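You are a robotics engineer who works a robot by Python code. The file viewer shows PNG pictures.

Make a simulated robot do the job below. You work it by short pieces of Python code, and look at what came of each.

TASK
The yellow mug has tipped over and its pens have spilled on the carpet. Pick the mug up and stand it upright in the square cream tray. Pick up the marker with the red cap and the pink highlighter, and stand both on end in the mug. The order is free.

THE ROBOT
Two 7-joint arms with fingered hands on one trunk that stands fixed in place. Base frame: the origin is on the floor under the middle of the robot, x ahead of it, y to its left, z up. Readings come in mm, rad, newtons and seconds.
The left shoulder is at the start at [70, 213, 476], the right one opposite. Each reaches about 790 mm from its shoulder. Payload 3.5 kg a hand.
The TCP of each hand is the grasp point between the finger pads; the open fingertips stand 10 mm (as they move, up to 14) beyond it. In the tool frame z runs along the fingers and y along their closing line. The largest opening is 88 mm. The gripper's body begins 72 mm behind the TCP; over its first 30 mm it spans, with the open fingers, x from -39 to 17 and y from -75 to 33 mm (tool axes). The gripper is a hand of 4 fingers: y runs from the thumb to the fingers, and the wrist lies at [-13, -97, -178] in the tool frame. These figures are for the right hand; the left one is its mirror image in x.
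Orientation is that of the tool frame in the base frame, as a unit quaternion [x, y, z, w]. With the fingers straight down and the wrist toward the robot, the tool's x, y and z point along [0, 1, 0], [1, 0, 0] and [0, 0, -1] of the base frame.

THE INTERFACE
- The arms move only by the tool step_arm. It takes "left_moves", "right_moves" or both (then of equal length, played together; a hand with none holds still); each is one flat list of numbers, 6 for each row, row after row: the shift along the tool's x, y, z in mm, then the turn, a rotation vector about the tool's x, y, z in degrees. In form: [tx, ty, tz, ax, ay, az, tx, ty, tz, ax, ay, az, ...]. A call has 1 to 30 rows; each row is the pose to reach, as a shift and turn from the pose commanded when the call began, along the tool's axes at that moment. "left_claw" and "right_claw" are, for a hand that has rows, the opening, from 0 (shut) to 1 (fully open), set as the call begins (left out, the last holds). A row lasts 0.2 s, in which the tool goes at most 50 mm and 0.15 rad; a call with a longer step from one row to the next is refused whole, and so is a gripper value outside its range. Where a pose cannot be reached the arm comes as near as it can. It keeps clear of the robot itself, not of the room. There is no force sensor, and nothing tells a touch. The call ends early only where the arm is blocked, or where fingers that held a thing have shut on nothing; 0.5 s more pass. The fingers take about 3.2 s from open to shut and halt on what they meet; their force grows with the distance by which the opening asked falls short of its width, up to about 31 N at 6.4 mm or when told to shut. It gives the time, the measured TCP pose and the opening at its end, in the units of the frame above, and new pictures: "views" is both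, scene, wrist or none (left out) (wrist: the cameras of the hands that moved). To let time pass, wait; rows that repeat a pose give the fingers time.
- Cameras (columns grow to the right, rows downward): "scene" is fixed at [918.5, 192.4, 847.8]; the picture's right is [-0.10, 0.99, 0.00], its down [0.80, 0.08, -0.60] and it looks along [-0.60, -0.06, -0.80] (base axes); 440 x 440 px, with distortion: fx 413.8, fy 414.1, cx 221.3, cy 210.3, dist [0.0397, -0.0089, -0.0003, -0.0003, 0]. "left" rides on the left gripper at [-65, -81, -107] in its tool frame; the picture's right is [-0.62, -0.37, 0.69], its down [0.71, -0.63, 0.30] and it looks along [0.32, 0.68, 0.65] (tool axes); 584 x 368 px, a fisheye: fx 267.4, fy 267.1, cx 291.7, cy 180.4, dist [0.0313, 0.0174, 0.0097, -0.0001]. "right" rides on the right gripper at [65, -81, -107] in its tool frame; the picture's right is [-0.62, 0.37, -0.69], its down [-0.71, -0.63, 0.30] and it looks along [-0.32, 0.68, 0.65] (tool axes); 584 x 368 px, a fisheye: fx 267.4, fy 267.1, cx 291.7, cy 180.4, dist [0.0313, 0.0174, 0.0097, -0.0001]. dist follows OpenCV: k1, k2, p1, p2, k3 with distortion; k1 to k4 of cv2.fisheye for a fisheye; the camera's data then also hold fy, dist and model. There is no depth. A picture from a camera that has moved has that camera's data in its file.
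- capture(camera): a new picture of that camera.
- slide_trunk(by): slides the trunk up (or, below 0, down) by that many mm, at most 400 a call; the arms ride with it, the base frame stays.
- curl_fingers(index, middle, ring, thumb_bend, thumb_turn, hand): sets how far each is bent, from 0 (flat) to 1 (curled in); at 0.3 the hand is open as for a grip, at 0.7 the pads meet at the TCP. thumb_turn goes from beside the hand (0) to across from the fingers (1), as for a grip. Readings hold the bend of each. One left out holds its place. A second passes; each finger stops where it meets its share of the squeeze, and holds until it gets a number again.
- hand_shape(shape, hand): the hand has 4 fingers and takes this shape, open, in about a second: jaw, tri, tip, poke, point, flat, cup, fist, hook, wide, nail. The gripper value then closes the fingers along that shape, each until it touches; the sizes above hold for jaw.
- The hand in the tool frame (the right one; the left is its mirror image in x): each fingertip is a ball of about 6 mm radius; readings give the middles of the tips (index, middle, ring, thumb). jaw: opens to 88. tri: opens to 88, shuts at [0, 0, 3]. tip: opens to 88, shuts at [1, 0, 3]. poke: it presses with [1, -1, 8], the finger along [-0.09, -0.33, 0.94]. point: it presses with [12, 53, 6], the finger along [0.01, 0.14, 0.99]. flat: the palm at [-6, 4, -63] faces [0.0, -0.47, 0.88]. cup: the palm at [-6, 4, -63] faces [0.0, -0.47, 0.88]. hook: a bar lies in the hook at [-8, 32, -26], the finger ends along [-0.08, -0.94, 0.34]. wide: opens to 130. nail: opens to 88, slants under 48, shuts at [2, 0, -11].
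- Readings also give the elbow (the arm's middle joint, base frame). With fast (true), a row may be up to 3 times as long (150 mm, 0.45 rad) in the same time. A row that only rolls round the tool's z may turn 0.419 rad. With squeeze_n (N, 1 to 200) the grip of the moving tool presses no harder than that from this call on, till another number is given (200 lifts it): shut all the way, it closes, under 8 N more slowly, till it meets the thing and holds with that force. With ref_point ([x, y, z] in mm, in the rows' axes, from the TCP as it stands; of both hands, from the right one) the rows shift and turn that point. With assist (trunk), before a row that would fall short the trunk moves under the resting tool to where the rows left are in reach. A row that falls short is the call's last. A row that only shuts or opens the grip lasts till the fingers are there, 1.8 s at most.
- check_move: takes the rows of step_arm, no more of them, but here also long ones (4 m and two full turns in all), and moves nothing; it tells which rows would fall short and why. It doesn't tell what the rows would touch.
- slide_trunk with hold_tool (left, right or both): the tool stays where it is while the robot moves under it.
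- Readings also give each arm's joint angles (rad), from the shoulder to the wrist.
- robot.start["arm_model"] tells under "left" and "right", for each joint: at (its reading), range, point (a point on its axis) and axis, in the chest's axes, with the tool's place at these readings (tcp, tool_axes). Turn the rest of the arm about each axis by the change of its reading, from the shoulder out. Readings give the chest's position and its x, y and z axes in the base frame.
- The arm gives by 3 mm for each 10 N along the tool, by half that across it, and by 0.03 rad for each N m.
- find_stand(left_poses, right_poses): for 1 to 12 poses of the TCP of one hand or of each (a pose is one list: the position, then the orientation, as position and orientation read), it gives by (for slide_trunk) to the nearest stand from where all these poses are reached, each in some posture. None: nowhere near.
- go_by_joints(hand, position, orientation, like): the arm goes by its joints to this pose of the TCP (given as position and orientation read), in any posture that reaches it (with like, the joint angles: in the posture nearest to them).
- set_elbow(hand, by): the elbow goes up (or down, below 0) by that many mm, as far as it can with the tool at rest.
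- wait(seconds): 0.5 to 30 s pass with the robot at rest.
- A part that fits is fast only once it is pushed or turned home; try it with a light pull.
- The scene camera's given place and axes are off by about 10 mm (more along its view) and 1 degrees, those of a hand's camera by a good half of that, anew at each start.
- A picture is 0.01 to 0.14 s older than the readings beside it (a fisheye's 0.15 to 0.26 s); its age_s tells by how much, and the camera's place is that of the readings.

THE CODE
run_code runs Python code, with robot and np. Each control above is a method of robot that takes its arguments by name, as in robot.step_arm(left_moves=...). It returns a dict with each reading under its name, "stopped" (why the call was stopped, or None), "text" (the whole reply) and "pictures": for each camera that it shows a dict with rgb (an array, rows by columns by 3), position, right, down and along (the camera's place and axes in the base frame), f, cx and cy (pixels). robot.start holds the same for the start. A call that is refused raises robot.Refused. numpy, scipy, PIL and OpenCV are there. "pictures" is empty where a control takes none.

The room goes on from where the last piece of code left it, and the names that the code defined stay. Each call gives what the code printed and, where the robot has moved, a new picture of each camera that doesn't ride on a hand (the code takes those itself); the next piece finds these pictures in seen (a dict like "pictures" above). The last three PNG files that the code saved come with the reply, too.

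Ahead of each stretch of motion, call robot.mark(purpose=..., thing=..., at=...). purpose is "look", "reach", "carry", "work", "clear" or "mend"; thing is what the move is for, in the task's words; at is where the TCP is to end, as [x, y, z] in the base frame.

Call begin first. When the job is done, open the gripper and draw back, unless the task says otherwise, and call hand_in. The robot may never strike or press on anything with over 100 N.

Request:
begin()

```text
The code runs in /workdir/runs/start0.
clock: 0.0
left_position: [424.2, 366.6, 291.1]
left_orientation: [0.707, 0.707, -0.001, 0.0]
left_width: 87.9
left_shape: jaw
left_bend: [0.3, 0.3, 0.3, 0.3, 0.97]
left_fingertips: [[-4.4, 49.2, 2.3], [9.3, 49.8, 3.3], [22.6, 49.7, 0.2], [-0.6, -48.6, 1.3]]
left_joint angles: [2.587, 0.098, -0.778, 2.238, -0.691, 0.147, -0.541]
left_elbow: [238.9, 262.1, 712.2]
right_position: [583.6, -38.7, 307.6]
right_orientation: [0.707, 0.707, 0.0, 0.0]
right_width: 87.7
right_shape: jaw
right_bend: [0.3, 0.3, 0.3, 0.3, 0.97]
right_fingertips: [[5.0, 48.7, 1.8], [-9.3, 49.9, 2.6], [-22.5, 49.8, -0.2], [-0.2, -49.8, 1.2]]
right_joint angles: [2.15, 0.124, 0.951, 1.545, 0.941, 0.052, -0.145]
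right_elbow: [325.8, -225.2, 624.4]
trunk travel left (down, up): [-39.0, 801.0]
chest position: [1.2, 0.7, 475.3]
chest axes: [[1.0, 0.0, -0.0031], [0.0, 1.0, -0.0009], [0.0031, 0.0009, 1.0]]
at 0 s; pictures: scene
```

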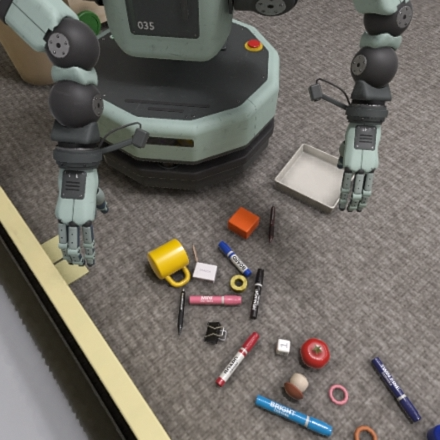

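```python
import cv2, json
from PIL import Image
print(robot.start.keys())
print(robot.start['arm_model'])
def save(rgb,name,scale=1,crop=None):
    im=Image.fromarray(rgb)
    if crop: im=im.crop(crop)
    im=im.resize((int(im.width*scale),int(im.height*scale)),Image.LANCZOS); im.save(name)
S0=robot.capture(camera='scene')['pictures']['scene']
L0=robot.capture(camera='left')['pictures']['left']
R0=robot.capture(camera='right')['pictures']['right']
print({k:v for k,v in S0.items() if k!='rgb'})
print({k:v for k,v in R0.items() if k!='rgb'})
save(S0['rgb'],'s.png',2.5); save(L0['rgb'],'l.png',2); save(R0['rgb'],'r.png',2)
```

```text
dict_keys(['stopped', 'text', 'clock', 'left_position', 'left_orientation', 'left_width', 'left_shape', 'left_bend', 'left_fingertips', 'left_joint angles', 'left_elbow', 'right_position', 'right_orientation', 'right_width', 'right_shape', 'right_bend', 'right_fingertips', 'right_joint angles', 'right_elbow', 'trunk travel left (down, up)', 'chest position', 'chest axes', 'pictures', 'arm_model'])
{'left': {'at': [2.58605, 0.09809, -0.77911, 2.23838, -0.69132, 0.14643, -0.5414], 'range': [[-1.15192, 2.96706], [-0.40143, 2.56563], [-2.56563, 2.56563], [0.03491, 2.51327], [-1.46608, 1.46608], [-2.00713, 2.00713], [-3.00197, 3.00197]], 'point': [[68.5, 145.0, 0.5], [68.5, 212.5, 0.6], [114.7, 221.1, 75.6], [239.1, 261.3, 238.1], [288.6, 384.5, 58.3], [324.8, 379.1, -4.1], [358.1, 379.2, -47.8]], 'axis': [[0.0, -1.0, -0.0009], [-0.8512, -0.0005, 0.5248], [-0.5223, -0.0971, -0.8472], [-0.6346, 0.7079, 0.3101], [0.7628, 0.5094, 0.3983], [0.4098, -0.8573, 0.3115], [-0.6061, -0.0007, 0.7954]], 'slides': [False, False, False, False, False, False, False], 'tcp': [422.6, 366.7, -181.4], 'tool_axes': [[0.0001, 1.0, 0.0009], [1.0, -0.0001, 0.0054], [0.0054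, 0.0009, -1.0]]}, 'right': {'at': [2.1499, 0.12444, 0.95103, 1.54514, 0.94108, 0.05323, -0.14556], 'range': [[-1.15192, 2.96706], [-0.40143, 2.56563], [-2.56563, 2.56563], [0.03491, 2.51327], [-1.46608, 1.46608], [-2.00713, 2.00713], [-3.00197, 3.00197]], 'point': [[68.5, -145.8, 0.2], [68.5, -213.3, 0.2], [141.9, -224.4, 48.5], [324.8, -226.7, 148.7], [442.6, -52.6, 72.9], [483.3, -52.0, 13.2], [516.6, -52.0, -30.6]], 'axis': [[0.0, -1.0, -0.0009], [0.5499, 0.0008, -0.8353], [0.8288, -0.1246, 0.5455], [-0.3874, 0.5757, 0.7201], [-0.8182, 0.1453, -0.5563], [-0.1153, -0.9893, -0.0889], [0.606, 0.0008, -0.7955]], 'slides': [False, False, False, False, False, False, False], 'tcp': [581.1, -39.2, -164.1], 'tool_axes': [[0.0, 1.0, 0.001], [1.0, 0.0, 0.0052], [0.0052, 0.001, -1.0]]}}
{'position': array([918.5, 192.4, 847.8]), 'right': array([-0.0995,  0.995 ,  0.    ]), 'down': array([ 0.795 ,  0.0795, -0.6014]), 'along': array([-0.5984, -0.0598, -0.7989]), 'f': 413.8, 'cx': 221.3, 'cy': 210.3, 'fy': 414.1, 'dist': array([ 0.0397, -0.0089, -0.0003, -0.0003,  0.    ]), 'model': 'radial', 'age_s': 0.132}
{'position': array([502.3,  28.1, 413.6]), 'right': array([ 0.3695, -0.6188,  0.6932]), 'down': array([-0.6304, -0.715 , -0.3023]), 'along': array([ 0.6827, -0.3252, -0.6543]), 'f': 267.4, 'cx': 291.7, 'cy': 180.4, 'fy': 267.1, 'dist': array([ 0.0313,  0.0174,  0.0097, -0.0001]), 'model': 'fisheye', 'age_s': 0.251}
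at 0 s; pictures: s.png, l.png, r.png
```

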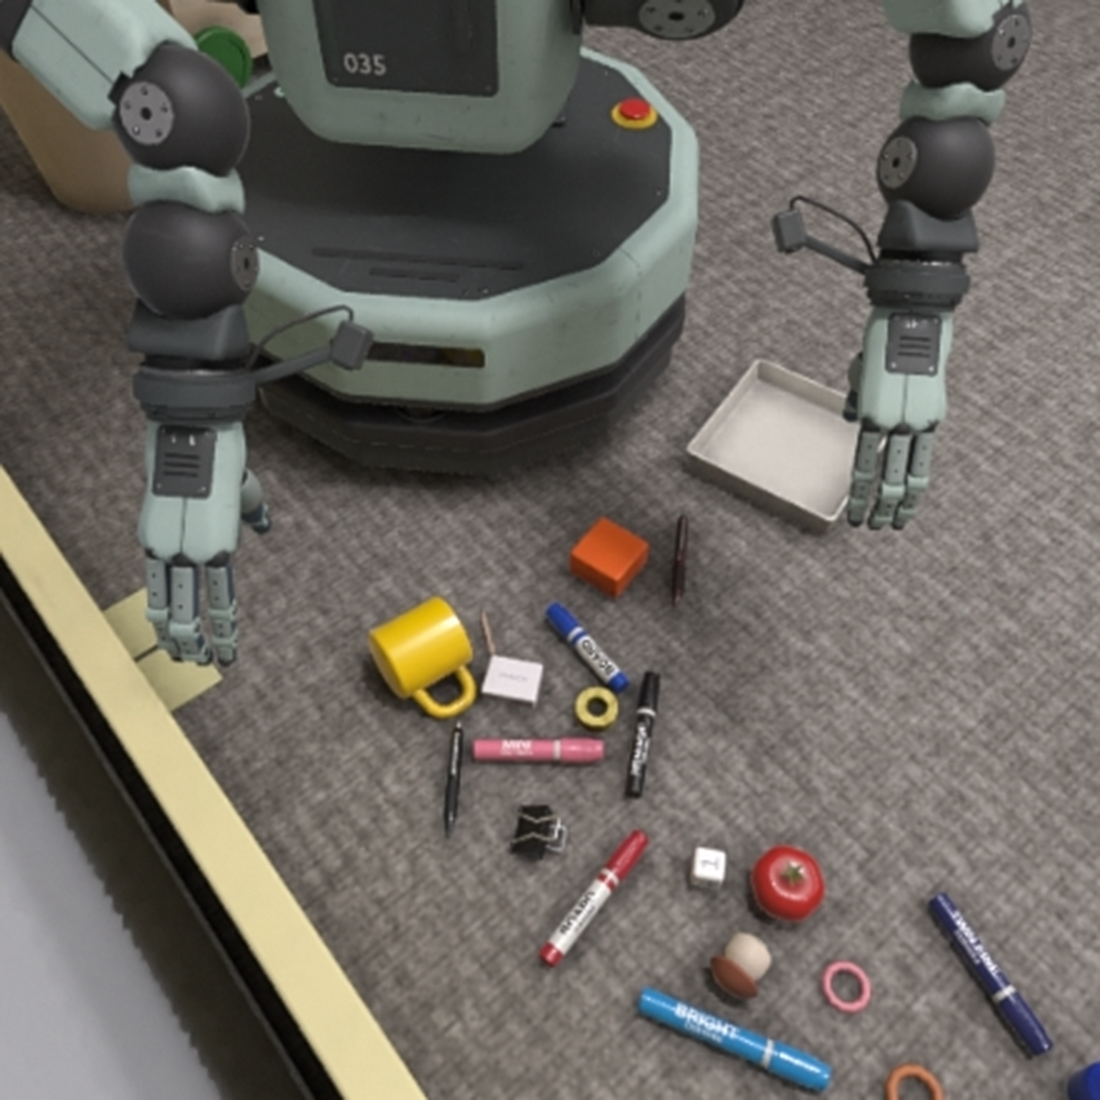

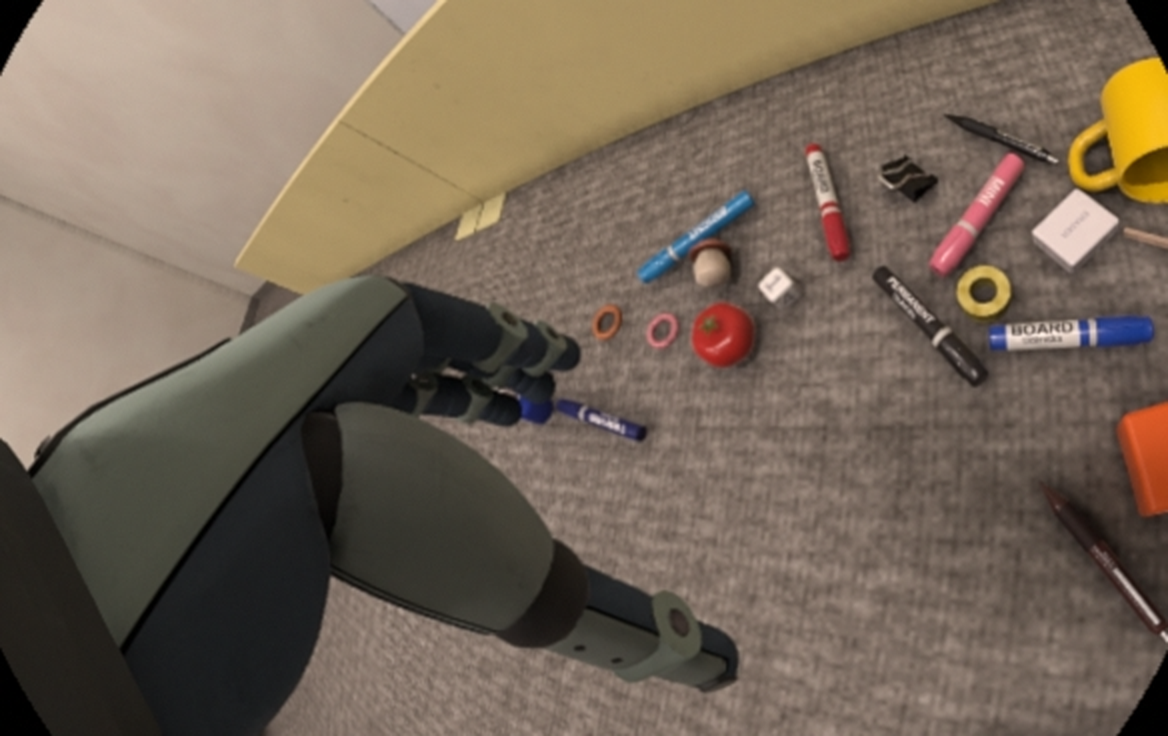

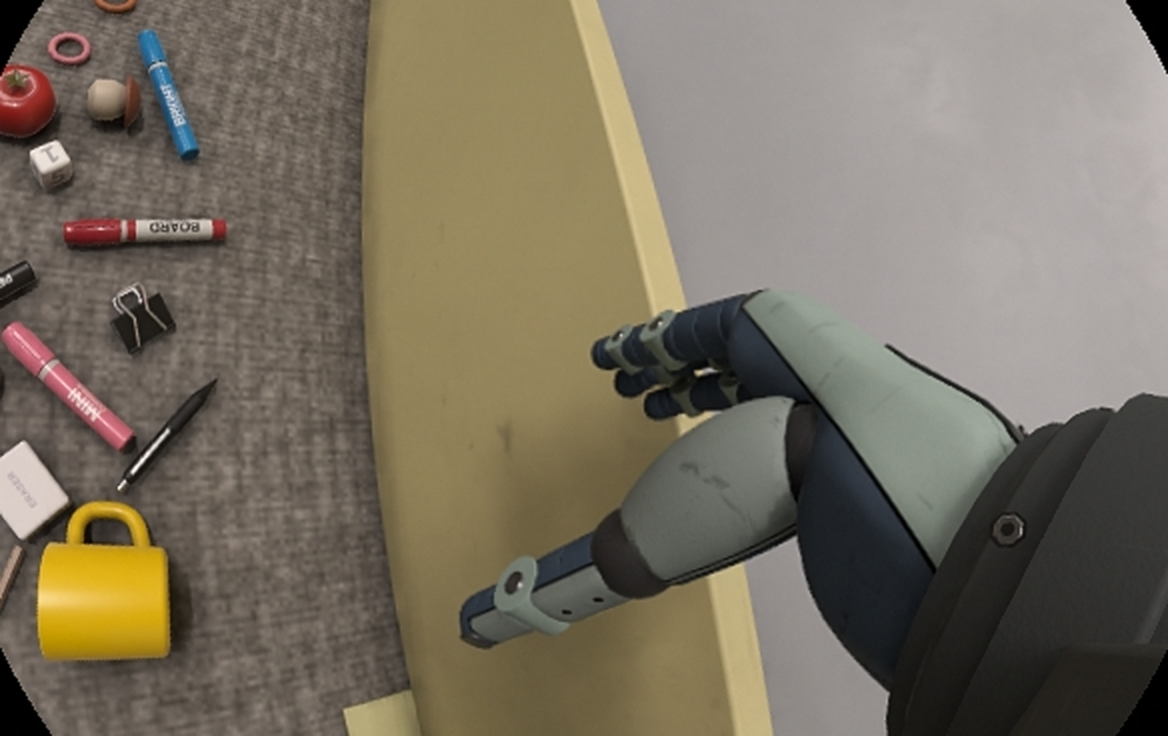

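```python
from scipy.spatial.transform import Rotation as Rot, Slerp
from scipy.optimize import least_squares
def camR(P): 
    R=np.array([P['right'],P['down'],P['along']],float); u,s,vt=np.linalg.svd(R); return u@vt
def Kof(P): return np.array([[P['f'],0,P['cx']],[0,P['fy'],P['cy']],[0,0,1.]])
def ray(P,uv):
    uv=np.array(uv,float).reshape(-1,1,2)
    if P['model']=='fisheye': n=cv2.fisheye.undistortPoints(uv,Kof(P),np.array(P['dist'],float))
    else: n=cv2.undistortPoints(uv,Kof(P),np.array(P['dist'],float))
    n=n.reshape(-1,2); d=np.c_[n,np.ones(len(n))]@camR(P)
    return d/np.linalg.norm(d,axis=1,keepdims=True)
def onz(P,uv,z=0):
    d=ray(P,uv); p=np.array(P['position'],float); t=(z-p[2])/d[:,2]; return np.squeeze(p+d*t[:,None])
def proj(P,X):
    X=np.array(X,float).reshape(-1,3); c=(X-P['position'])@camR(P).T
    if P['model']=='fisheye':
        r=np.hypot(c[:,0],c[:,1]); th=np.arctan2(r,c[:,2]); k=P['dist']
        td=th*(1+k[0]*th**2+k[1]*th**4+k[2]*th**6+k[3]*th**8); s=td/np.maximum(r,1e-9)
        return np.c_[P['f']*c[:,0]*s+P['cx'],P['fy']*c[:,1]*s+P['cy']]
    uv,_=cv2.projectPoints(c.reshape(-1,1,3),np.zeros(3),np.zeros(3),Kof(P),np.array(P['dist'],float)); return uv.reshape(-1,2)
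def tri(obs):
    A=np.zeros((3,3));b=np.zeros(3)
    for P,uv in obs:
        d=ray(P,uv)[0];M=np.eye(3)-np.outer(d,d);A+=M;b+=M@P['position']
    X=np.linalg.solve(A,b)
    return X,[np.round(proj(P,X)[0]-uv,1) for P,uv in obs]
np.set_printoptions(precision=2,suppress=True,linewidth=160)
save(S0['rgb'],'s.png',7,(130,200,290,360)); save(L0['rgb'],'l.png',5,(384,10,584,210)); save(R0['rgb'],'r.png',5,(0,150,200,350))
print(L0['position'])
```

```text
[344.  301.7 397.1]
at 0 s; pictures: s.png, l.png, r.png
```

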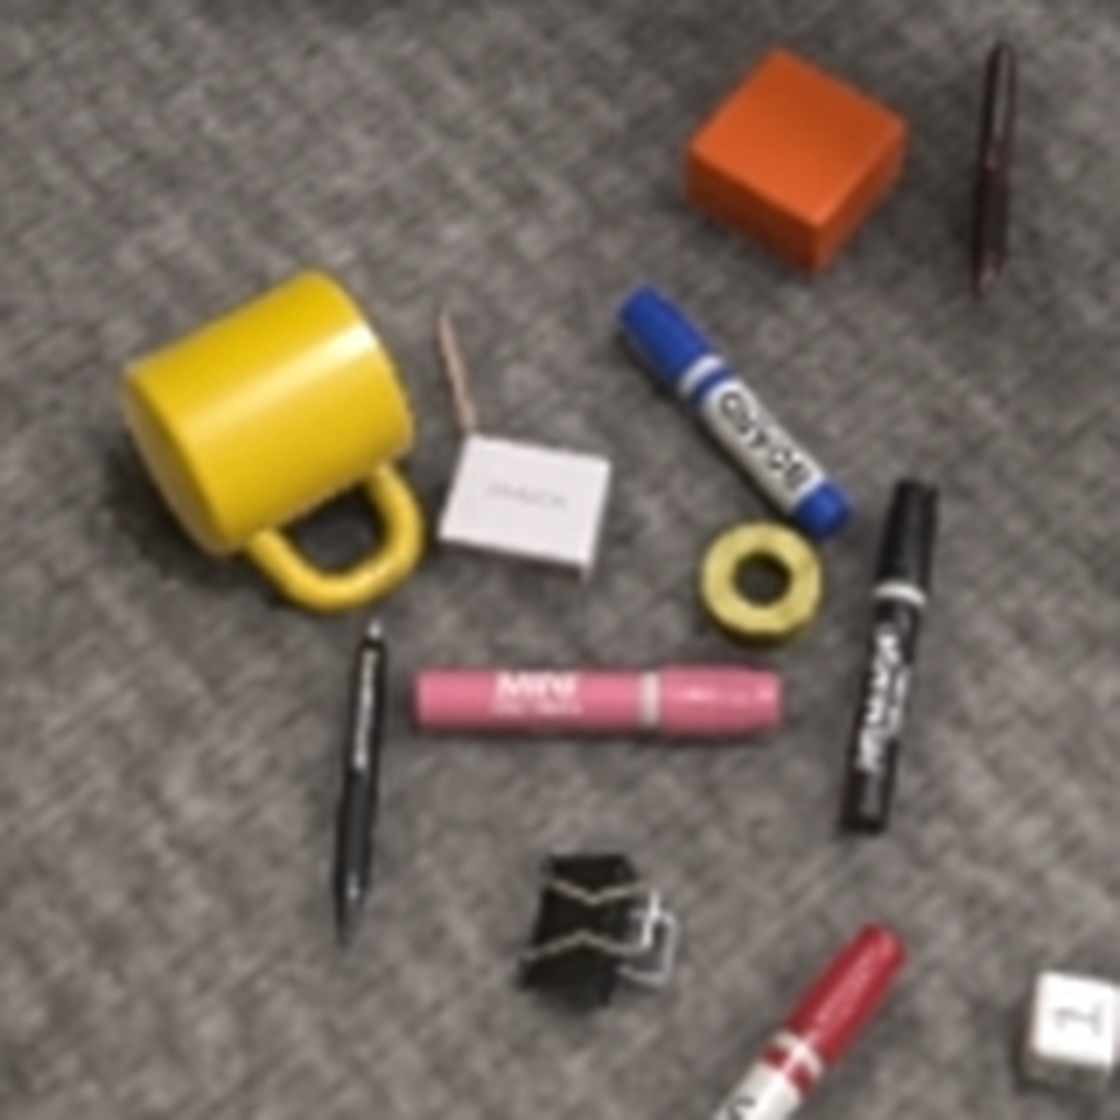

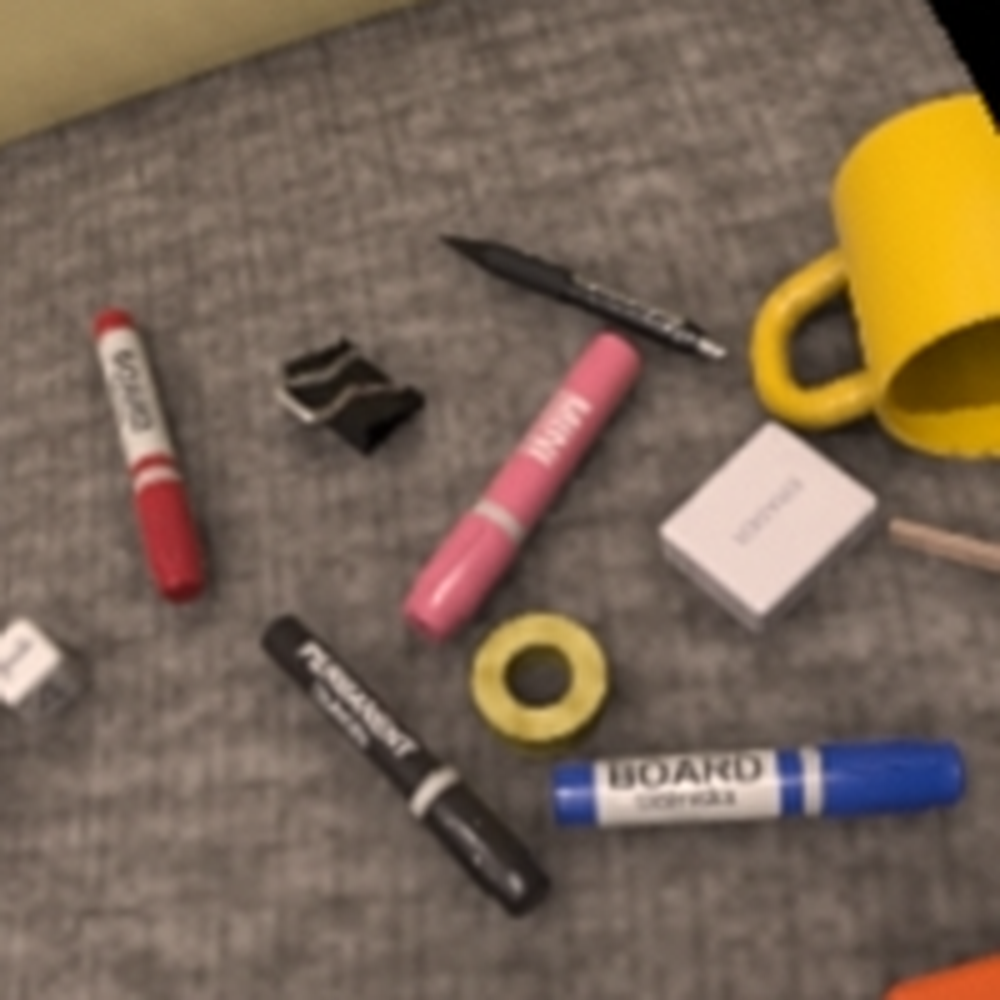

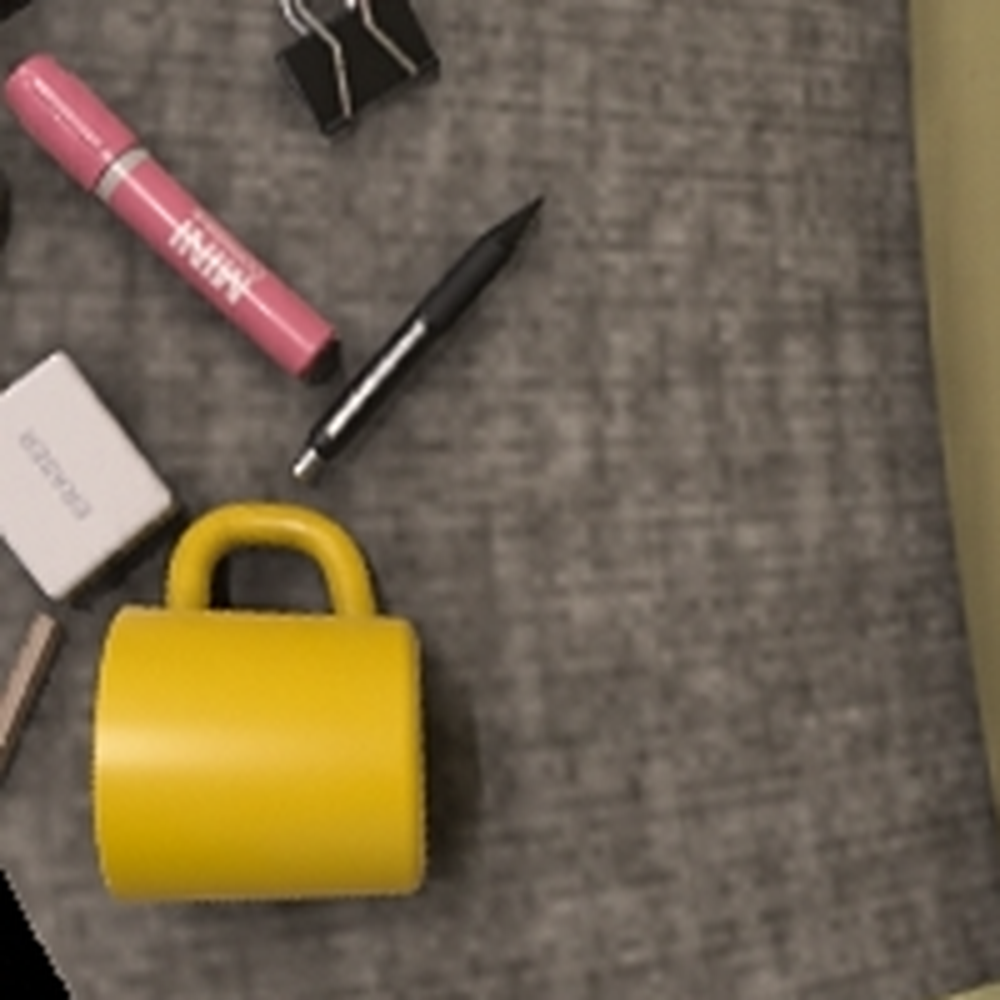

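```python
def cv(x,y,s,ox=0,oy=0): return np.array([ox+(x+.5)/s-.5,oy+(y+.5)/s-.5])
s7=lambda x,y:cv(x,y,7,130,200); l5=lambda x,y:cv(x,y,5,384,10); r5=lambda x,y:cv(x,y,5,0,150)
s2=lambda x,y:cv(x,y,2.5); h2=lambda x,y:cv(x,y,2)
pts={
'pen_tip':[(S0,s7(344,942)),(L0,l5(441,238)),(R0,r5(543,198))],
'pen_end':[(S0,s7(375,625)),(L0,l5(722,352)),(R0,r5(301,474))],
'pink_band':[(S0,s7(650,697)),(L0,l5(499,519)),(R0,r5(122,172))],
'er1':[(S0,s7(442,536)),(L0,l5(772,424)),(R0,r5(175,500))],
'er2':[(S0,s7(587,563)),(L0,l5(661,532)),(R0,r5(58,351))],
'er3':[(S0,s7(471,435)),(L0,l5(878,502)),(R0,r5(52,597))],
'red_band':[(S0,s7(795,1050)),(L0,l5(156,476)),(R0,h2(124,231))],
'die':[(S0,s2(709,863)),(L0,h2(775,283)),(R0,h2(50,157))],
'ringp':[(S0,s2(846,986)),(L0,h2(661,330)),(R0,h2(69,47))],
'blue_band':[(S0,s2(769,1053)),(L0,h2(674,254)),(R0,h2(156,66))],
'tom':[(S0,s2(794,874)),(L0,h2(710,324)),(R0,h2(17,78))],
}
for k,o in pts.items():
    X,e=tri(o); print(k,X,e, [onz(P,uv,X[2])[:2] for P,uv in o])
save(S0['rgb'],'s.png',8,(260,120,380,240))
```

```text
pen_tip [619.04  75.42   6.12] [array([0.7, 1.4]), array([-0.5, -2. ]), array([-2.3,  2.1])] [array([616.19,  73.55]), array([615.49,  78.68]), array([623.77,  75.38])]
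pen_end [514.43  67.58   2.52] [array([0.5, 0.9]), array([-2.1, -1.4]), array([-1.9,  3.7])] [array([512.28,  66.14]), array([510.29,  68.15]), array([519.69,  69.13])]
pink_band [533.82 158.01   9.67] [array([0.7, 1.1]), array([-1.8, -2. ]), array([-2.5,  3.6])] [array([531.48, 156.2 ]), array([529.32, 159.15]), array([539.39, 159.63])]
er1 [485.52  85.49  10.24] [array([0.5, 1.1]), array([-2.6, -1.8]), array([-2.5,  4.6])] [array([482.82,  83.92]), array([480.76,  85.92]), array([491.85,  87.23])]
er2 [490.73 133.52  10.59] [array([0.7, 1.2]), array([-2., -2.]), array([-2.6,  4.2])] [array([487.98, 131.61]), array([486.38, 134.52]), array([496.64, 135.1 ])]
er3 [447.18  90.3   10.25] [array([0.8, 0.9]), array([-3.1, -1.7]), array([-2. ,  5.3])] [array([444.96,  88.19]), array([442.28,  90.04]), array([453.51,  92.92])]
red_band [639.6  209.49  11.57] [array([0.4, 1.6]), array([ 0.5, -1.9]), array([-2.7,  0.4])] [array([636.49, 208.4 ]), array([637.81, 212.86]), array([643.33, 207.7 ])]
die [625.71 289.95  20.23] [array([1.1, 2. ]), array([ 0.9, -2.7]), array([-3.6,  0.7])] [array([621.96, 287.64]), array([623.32, 294.44]), array([630.71, 288.07])]
ringp [702.07 397.54   2.81] [array([2.2, 2.2]), array([ 2.1, -2.9]), array([-3.5, -0.5])] [array([698.62, 393.74]), array([701.08, 404.82]), array([706.73, 393.73])]
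blue_band [754.67 335.9    9.71] [array([1.6, 1.8]), array([ 1. , -2.3]), array([-2.5,  0.3])] [array([752.1 , 333.08]), array([752.37, 340.75]), array([759.12, 334.47])]
tom [634.15 353.47  38.64] [array([1.3, 2.1]), array([ 0.8, -2.9]), array([-4.3,  0.6])] [array([630.29, 351.24]), array([631.1 , 357.87]), array([640.01, 351.51])]
at 0 s; pictures: s.png
```

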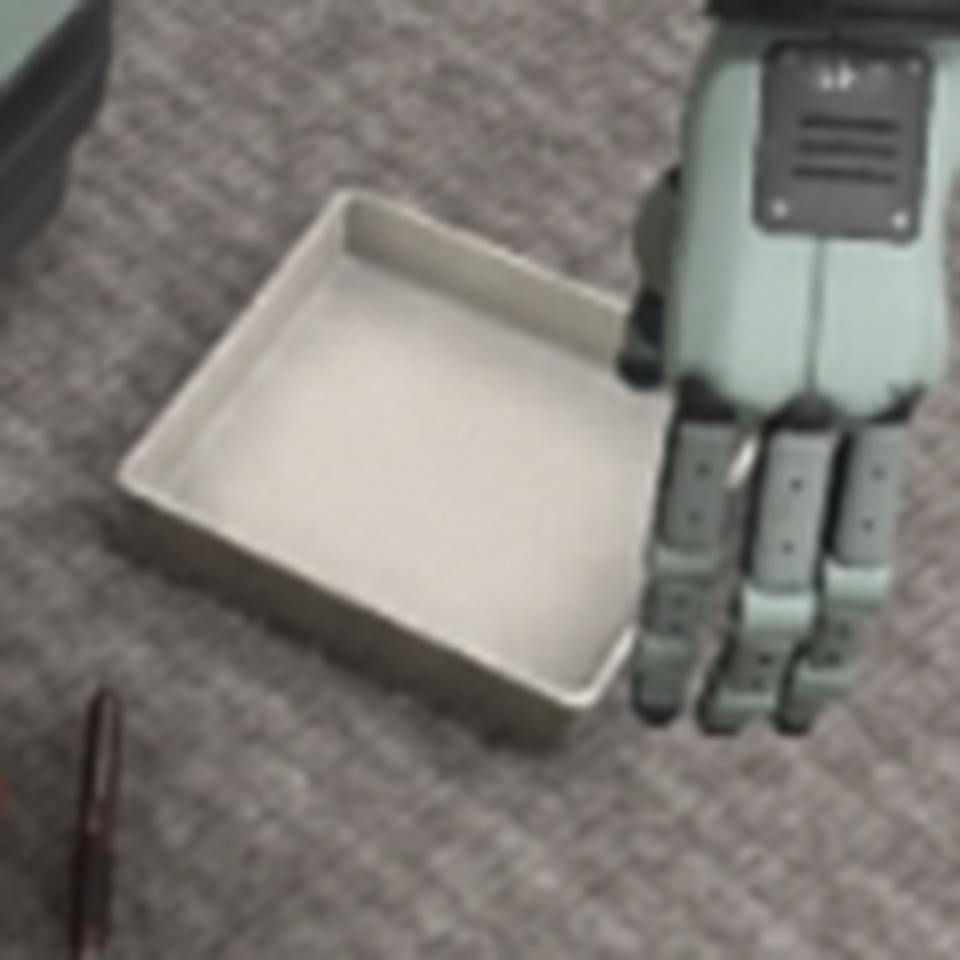

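```python
st=robot.start
def pose(r,h): return np.array(r[h+'_position'],float),Rot.from_quat(r[h+'_orientation'])
def tipsW(r,h):
    p,R=pose(r,h); return p+R.apply(np.array(r[h+'_fingertips']))
def draw(P,name,scale,crop,ptsl=(),lines=(),circ=()):
    im=np.array(Image.fromarray(P['rgb']).crop(crop).resize((int((crop[2]-crop[0])*scale),int((crop[3]-crop[1])*scale)),Image.BICUBIC))
    T=lambda uv:(np.array(uv)+.5-crop[:2])*scale-.5
    for X in ptsl:
        for u in T(proj(P,X)): cv2.circle(im,(int(round(u[0])),int(round(u[1]))),2,(0,255,0),-1)
    for X,r in circ:
        u=T(proj(P,X))[0]; rr=r/np.linalg.norm(X-P['position'])*P['f']*scale; cv2.circle(im,(int(round(u[0])),int(round(u[1]))),int(rr),(0,255,0),1)
    for X in lines:
        cv2.polylines(im,[np.round(T(proj(P,X))).astype(np.int32)],False,(0,255,255),1,cv2.LINE_AA)
    Image.fromarray(im).save(name)
draw(R0,'r.png',5,(200,140,400,340),circ=[(t,6) for t in tipsW(st,'right')])
draw(L0,'l.png',5,(200,150,400,350),circ=[(t,6) for t in tipsW(st,'left')])
draw(S0,'s.png',3.5,(40,130,400,290),circ=[(t,6) for h in('left','right') for t in tipsW(st,h)])
```

```text
at 0 s; pictures: r.png, l.png, s.png
```

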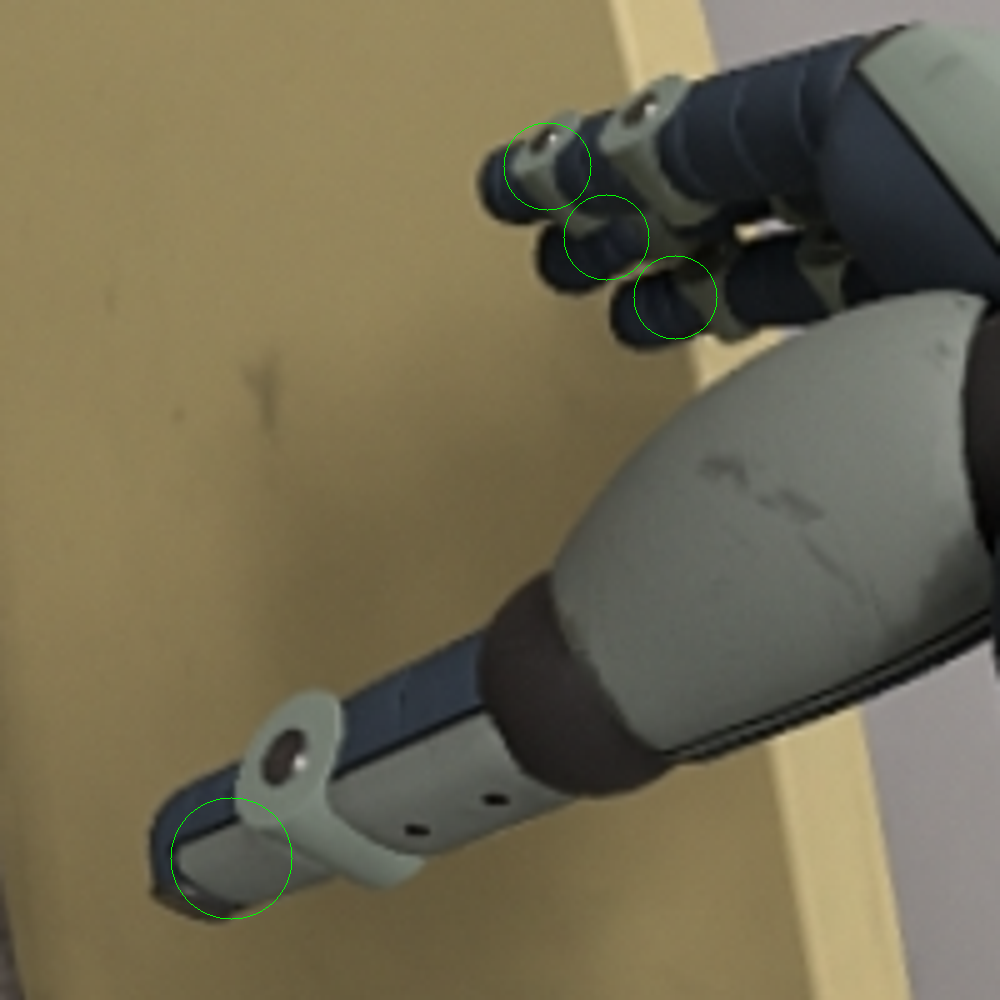

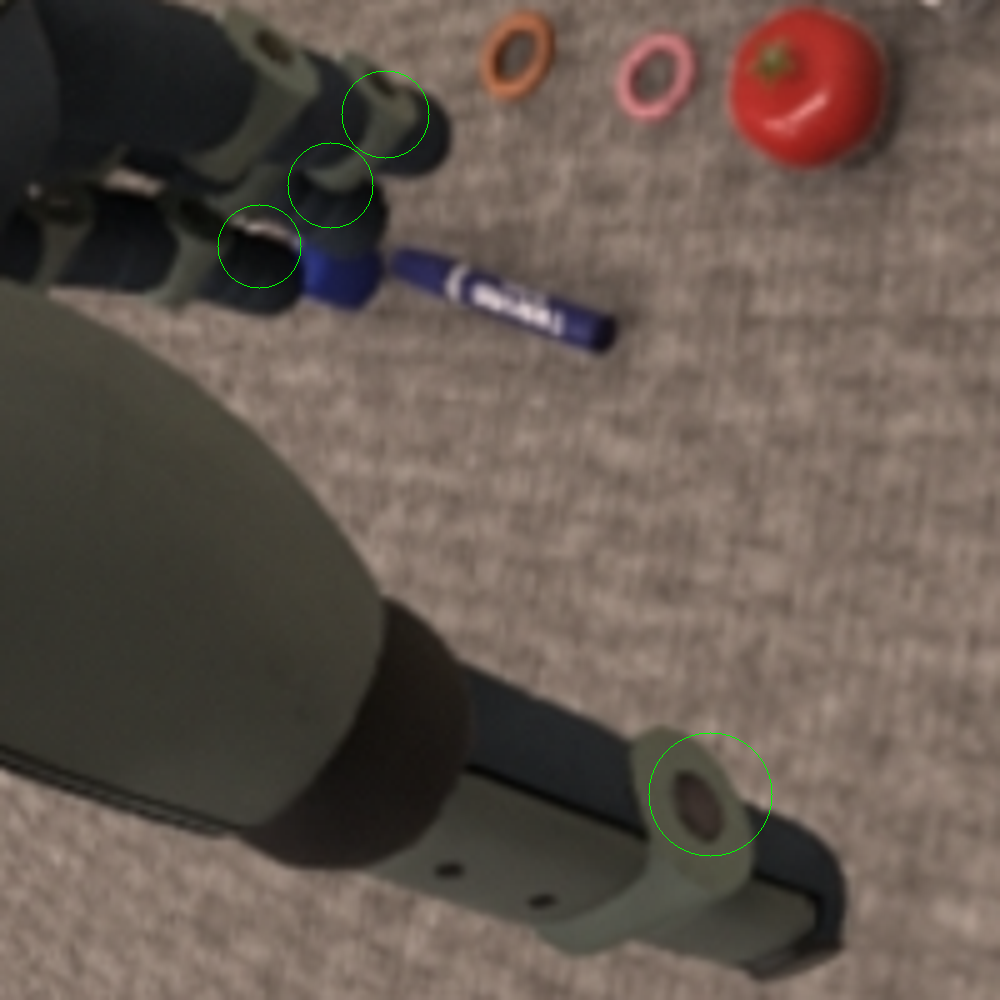

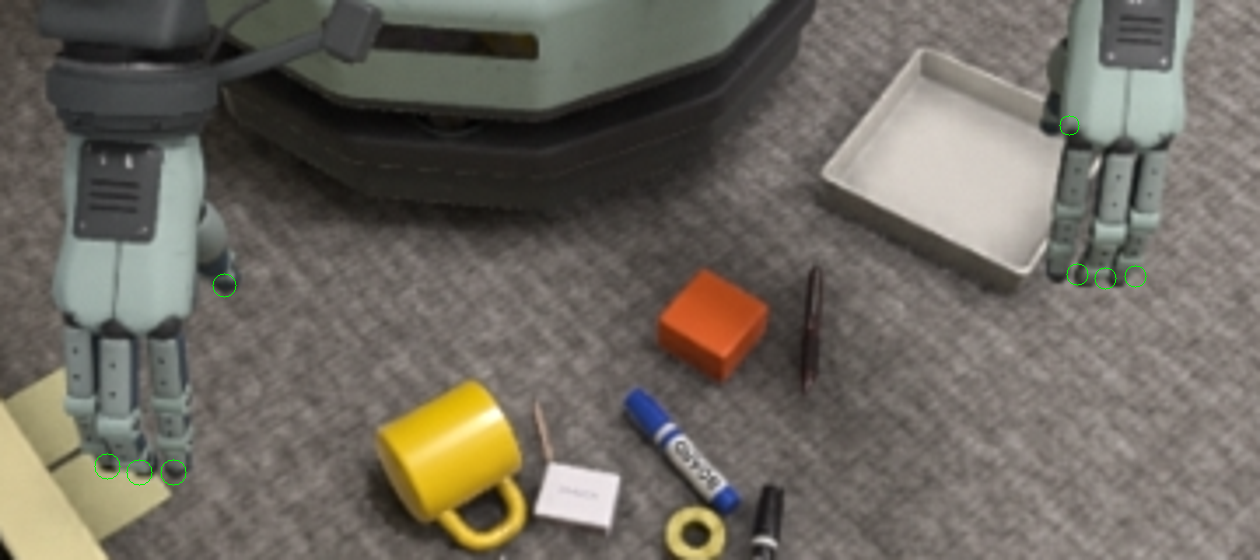

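```python
draw(S0,'s1.png',10,(45,185,135,275),circ=[(t,6) for h in('left','right') for t in tipsW(st,h)])
draw(S0,'s2.png',10,(310,135,400,225),circ=[(t,6) for h in('left','right') for t in tipsW(st,h)])
```

```text
at 0 s; pictures: s1.png, s2.png
```

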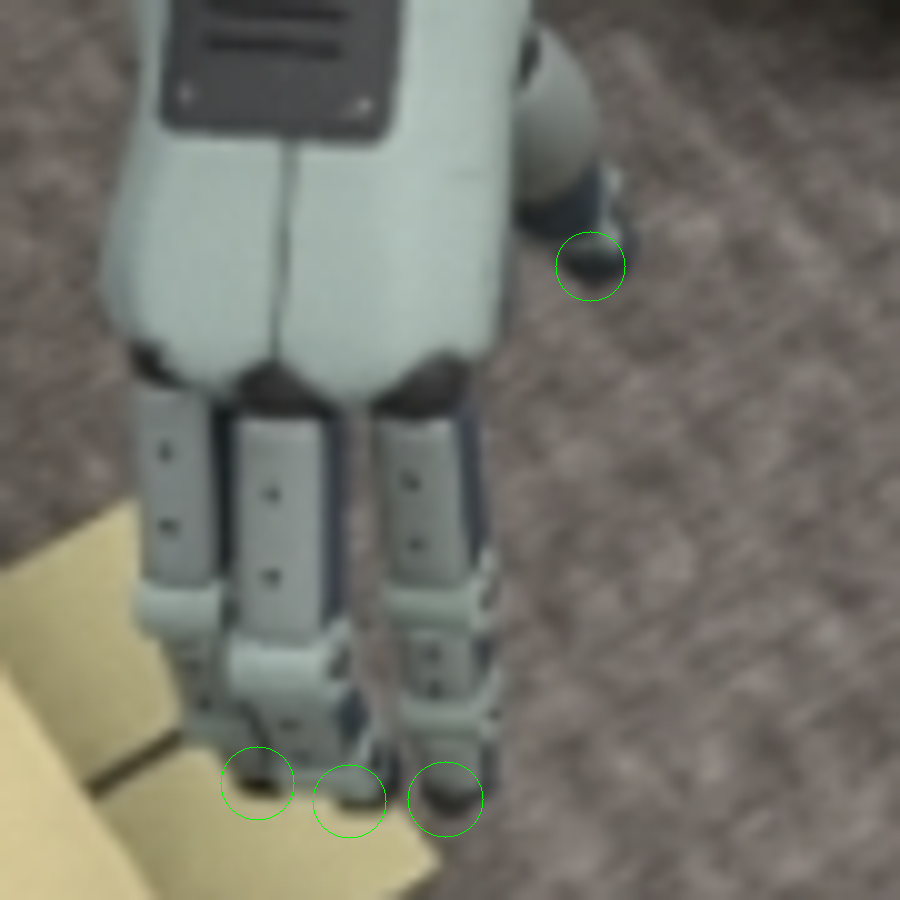

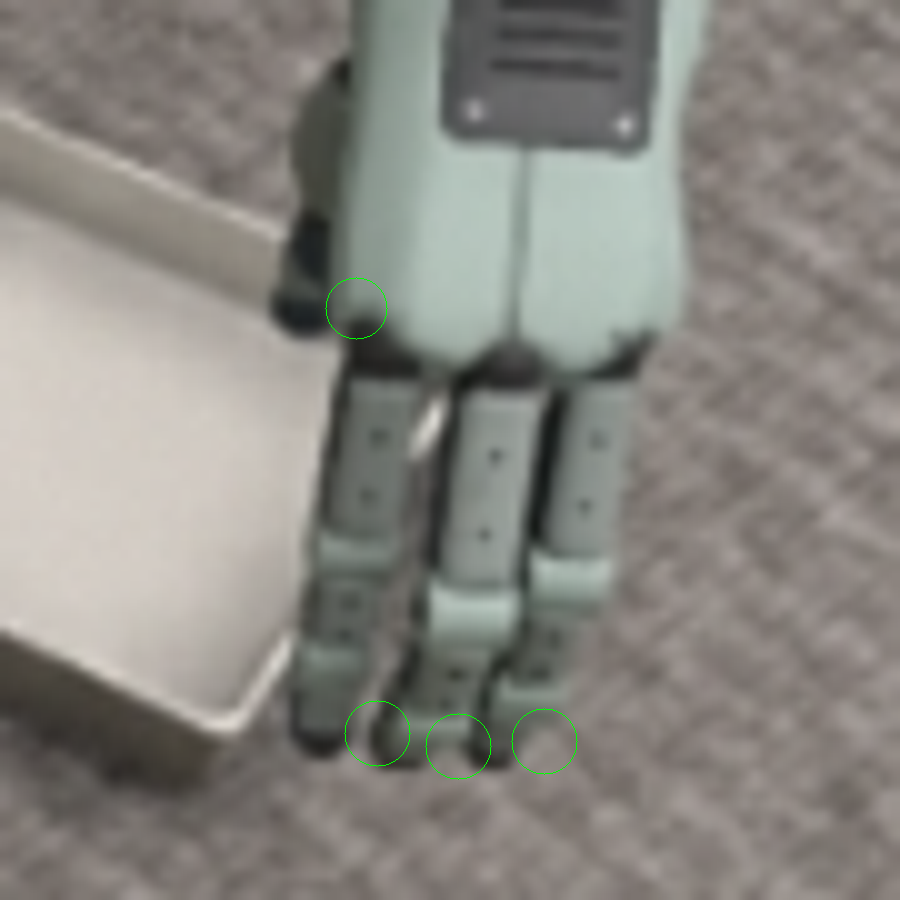

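```python
S0['cam']='scene';L0['cam']='left';R0['cam']='right'
CAL={c:np.zeros(6) for c in('scene','left','right')}
def cor(P,cal=None):
    c=(cal or CAL)[P['cam']]; R=camR(P); Q=dict(P)
    Q['position']=np.array(P['position'],float)+c[:3]@R
    R2=Rot.from_rotvec(np.radians(c[3:])).as_matrix()@R
    Q['right'],Q['down'],Q['along']=R2; return Q
tr,tl=tipsW(st,'right'),tipsW(st,'left')
known=[]
for t,u,s in zip(tr,[(520,181),(578,252),(652,311),(213,853)],[1.5,1.5,1.5,3]): known.append((R0,cv(*u,5,200,140),t,s))
for t,u,s in zip(tl,[(408,132),(345,208),(265,273),(783,897)],[1.5,1.5,1.5,3]): known.append((L0,cv(*u,5,200,150),t,s))
for t,u in zip(tr,[(455,779),(363,778),(262,763),(595,250)]): known.append((S0,cv(*u,10,45,185),t,.8))
for t,u in zip(tl,[(322,722),(404,738),(499,737),(304,303)]): known.append((S0,cv(*u,10,310,135),t,.8))
zpri={'pen_tip':(5,2),'pen_end':(5,2),'ringp':(3,2),'pink_band':(13,4),'red_band':(13,4),'blue_band':(13,4)}
def BA():
    global CAL,PX
    names=list(pts); x0=np.r_[np.concatenate([CAL[c] for c in('scene','left','right')]),np.concatenate([tri([(cor(P),u) for P,u in pts[k]])[0] for k in names])]
    def f(x):
        cal={'scene':x[:6],'left':x[6:12],'right':x[12:18]}; r=[x[:6]/[7,7,14,.7,.7,.7],x[6:12]/[4,4,6,.45,.45,.45],x[12:18]/[4,4,6,.45,.45,.45]]
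        C={}
        def g(P):
            if id(P) not in C: C[id(P)]=cor(P,cal)
            return C[id(P)]
        for P,u,X,s in known: r.append((proj(g(P),X)[0]-u)/s)
        for i,k in enumerate(names):
            X=x[18+3*i:21+3*i]
            for P,u in pts[k]: r.append((proj(g(P),X)[0]-u)/(1.2 if 'band' in k else .6))
            if k in zpri: r.append([(X[2]-zpri[k][0])/zpri[k][1]])
        return np.concatenate(r)
    s=least_squares(f,x0); x=s.x
    CAL={'scene':x[:6],'left':x[6:12],'right':x[12:18]}; PX={k:x[18+3*i:21+3*i] for i,k in enumerate(names)}
    print('cost',s.cost,len(s.fun)); print(CAL)
    for k in names: print(k,PX[k],[np.round(proj(cor(P),PX[k])[0]-u,1) for P,u in pts[k]])
    print([np.round(proj(cor(P),X)[0]-u,1) for P,u,X,s in known])
BA()
def ortho(P,name,z=0,xr=(150,850),yr=(-200,550),s=1.5,extra=None):
    xs=np.arange(xr[1],xr[0],-1/s); ys=np.arange(yr[1],yr[0],-1/s)
    Y,X=np.meshgrid(ys,xs); uv=proj(cor(P),np.c_[X.ravel(),Y.ravel(),np.full(X.size,z)]).astype(np.float32).reshape(*X.shape,2)
    im=cv2.remap(P['rgb'],uv[...,0],uv[...,1],cv2.INTER_CUBIC)
    o=im.copy()
    for x in range(int(np.ceil(xr[0]/50)*50),xr[1],50):
        r=int((xr[1]-x)*s); cv2.line(o,(0,r),(im.shape[1],r),(0,255,255),1); cv2.putText(im,str(x),(2,r-2),0,.45,(0,255,0),1);cv2.putText(o,str(x),(2,r-2),0,.45,(0,255,0),1)
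    for y in range(int(np.ceil(yr[0]/50)*50),yr[1],50):
        c=int((yr[1]-y)*s); cv2.line(o,(c,0),(c,im.shape[0]),(0,255,255),1); cv2.putText(im,str(y),(c+2,12),0,.45,(0,255,0),1);cv2.putText(o,str(y),(c+2,12),0,.45,(0,255,0),1)
    im=cv2.addWeighted(im,.75,o,.25,0)
    if extra is not None:
        for p,r in extra: cv2.circle(im,(int((yr[1]-p[1])*s),int((xr[1]-p[0])*s)),int(r*s),(0,255,0),1)
    Image.fromarray(im).save(name); return im
ortho(S0,'s.png',8,xr=(100,850));ortho(L0,'l.png',8,(350,750),(-100,350),2.5);ortho(R0,'r.png',8,(350,750),(-100,350),2.5);
```

```text
cost 13.890411110072195 122
{'scene': array([ -2.15,  -1.71, -14.41,   0.29,  -0.47,   0.07]), 'left': array([-4.16, -1.67, 11.85, -0.44, -0.33,  0.16]), 'right': array([ 3.34, -1.27, -5.77, -0.3 ,  0.13,  0.06])}
pen_tip [624.14  79.07   5.57] [array([0.3, 0.6]), array([ 0.5, -0.3]), array([-0.3, -0.1])]
pen_end [518.56  71.61   4.39] [array([-0. , -0.2]), array([0.1, 0. ]), array([ 0.1, -0.2])]
pink_band [537.71 162.65  12.33] [array([ 0.1, -0.5]), array([-0.4,  0. ]), array([0.2, 0.2])]
er1 [489.73  89.67  12.09] [array([-0. ,  0.1]), array([-0.2, -0.1]), array([-0.1,  0.2])]
er2 [494.76 138.04  13.04] [array([ 0.1, -0. ]), array([0.1, 0. ]), array([ 0.1, -0.1])]
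er3 [451.3   94.79  13.29] [array([ 0.2, -0.2]), array([-0.2,  0. ]), array([0.1, 0.2])]
red_band [644.14 214.05  12.46] [array([-0.4, -0. ]), array([0.6, 0.3]), array([ 0.1, -0.8])]
die [630.04 294.88  21.77] [array([-0.1,  0.2]), array([0.3, 0. ]), array([-0.1, -0.3])]
ringp [707.34 403.09   3.48] [array([0.2, 0. ]), array([0.3, 0.1]), array([ 0.1, -0.1])]
blue_band [760.47 341.23  10.85] [array([ 0.2, -0.6]), array([-0.8, -0.1]), array([0.5, 0.5])]
tom [638.47 358.51  40.57] [array([-0.4,  0.1]), array([-0.6,  0.1]), array([-0.2,  0.3])]
[array([0.6, 0.4]), array([ 0.8, -0.1]), array([-0.6, -0.1]), array([-0.8, -1.1]), array([-0.5,  0.5]), array([0. , 0.4]), array([0.7, 0.3]), array([-2. , -3.1]), array([-0.2, -0.3]), array([-0.4, -0. ]), array([ 0.6, -0.2]), array([-0.4,  0.4]), array([0.5, 0.2]), array([ 0.2, -0.2]), array([-0.9, -0.6]), array([0.5, 0.3])]
at 0 s; pictures: s.png, l.png, r.png
```

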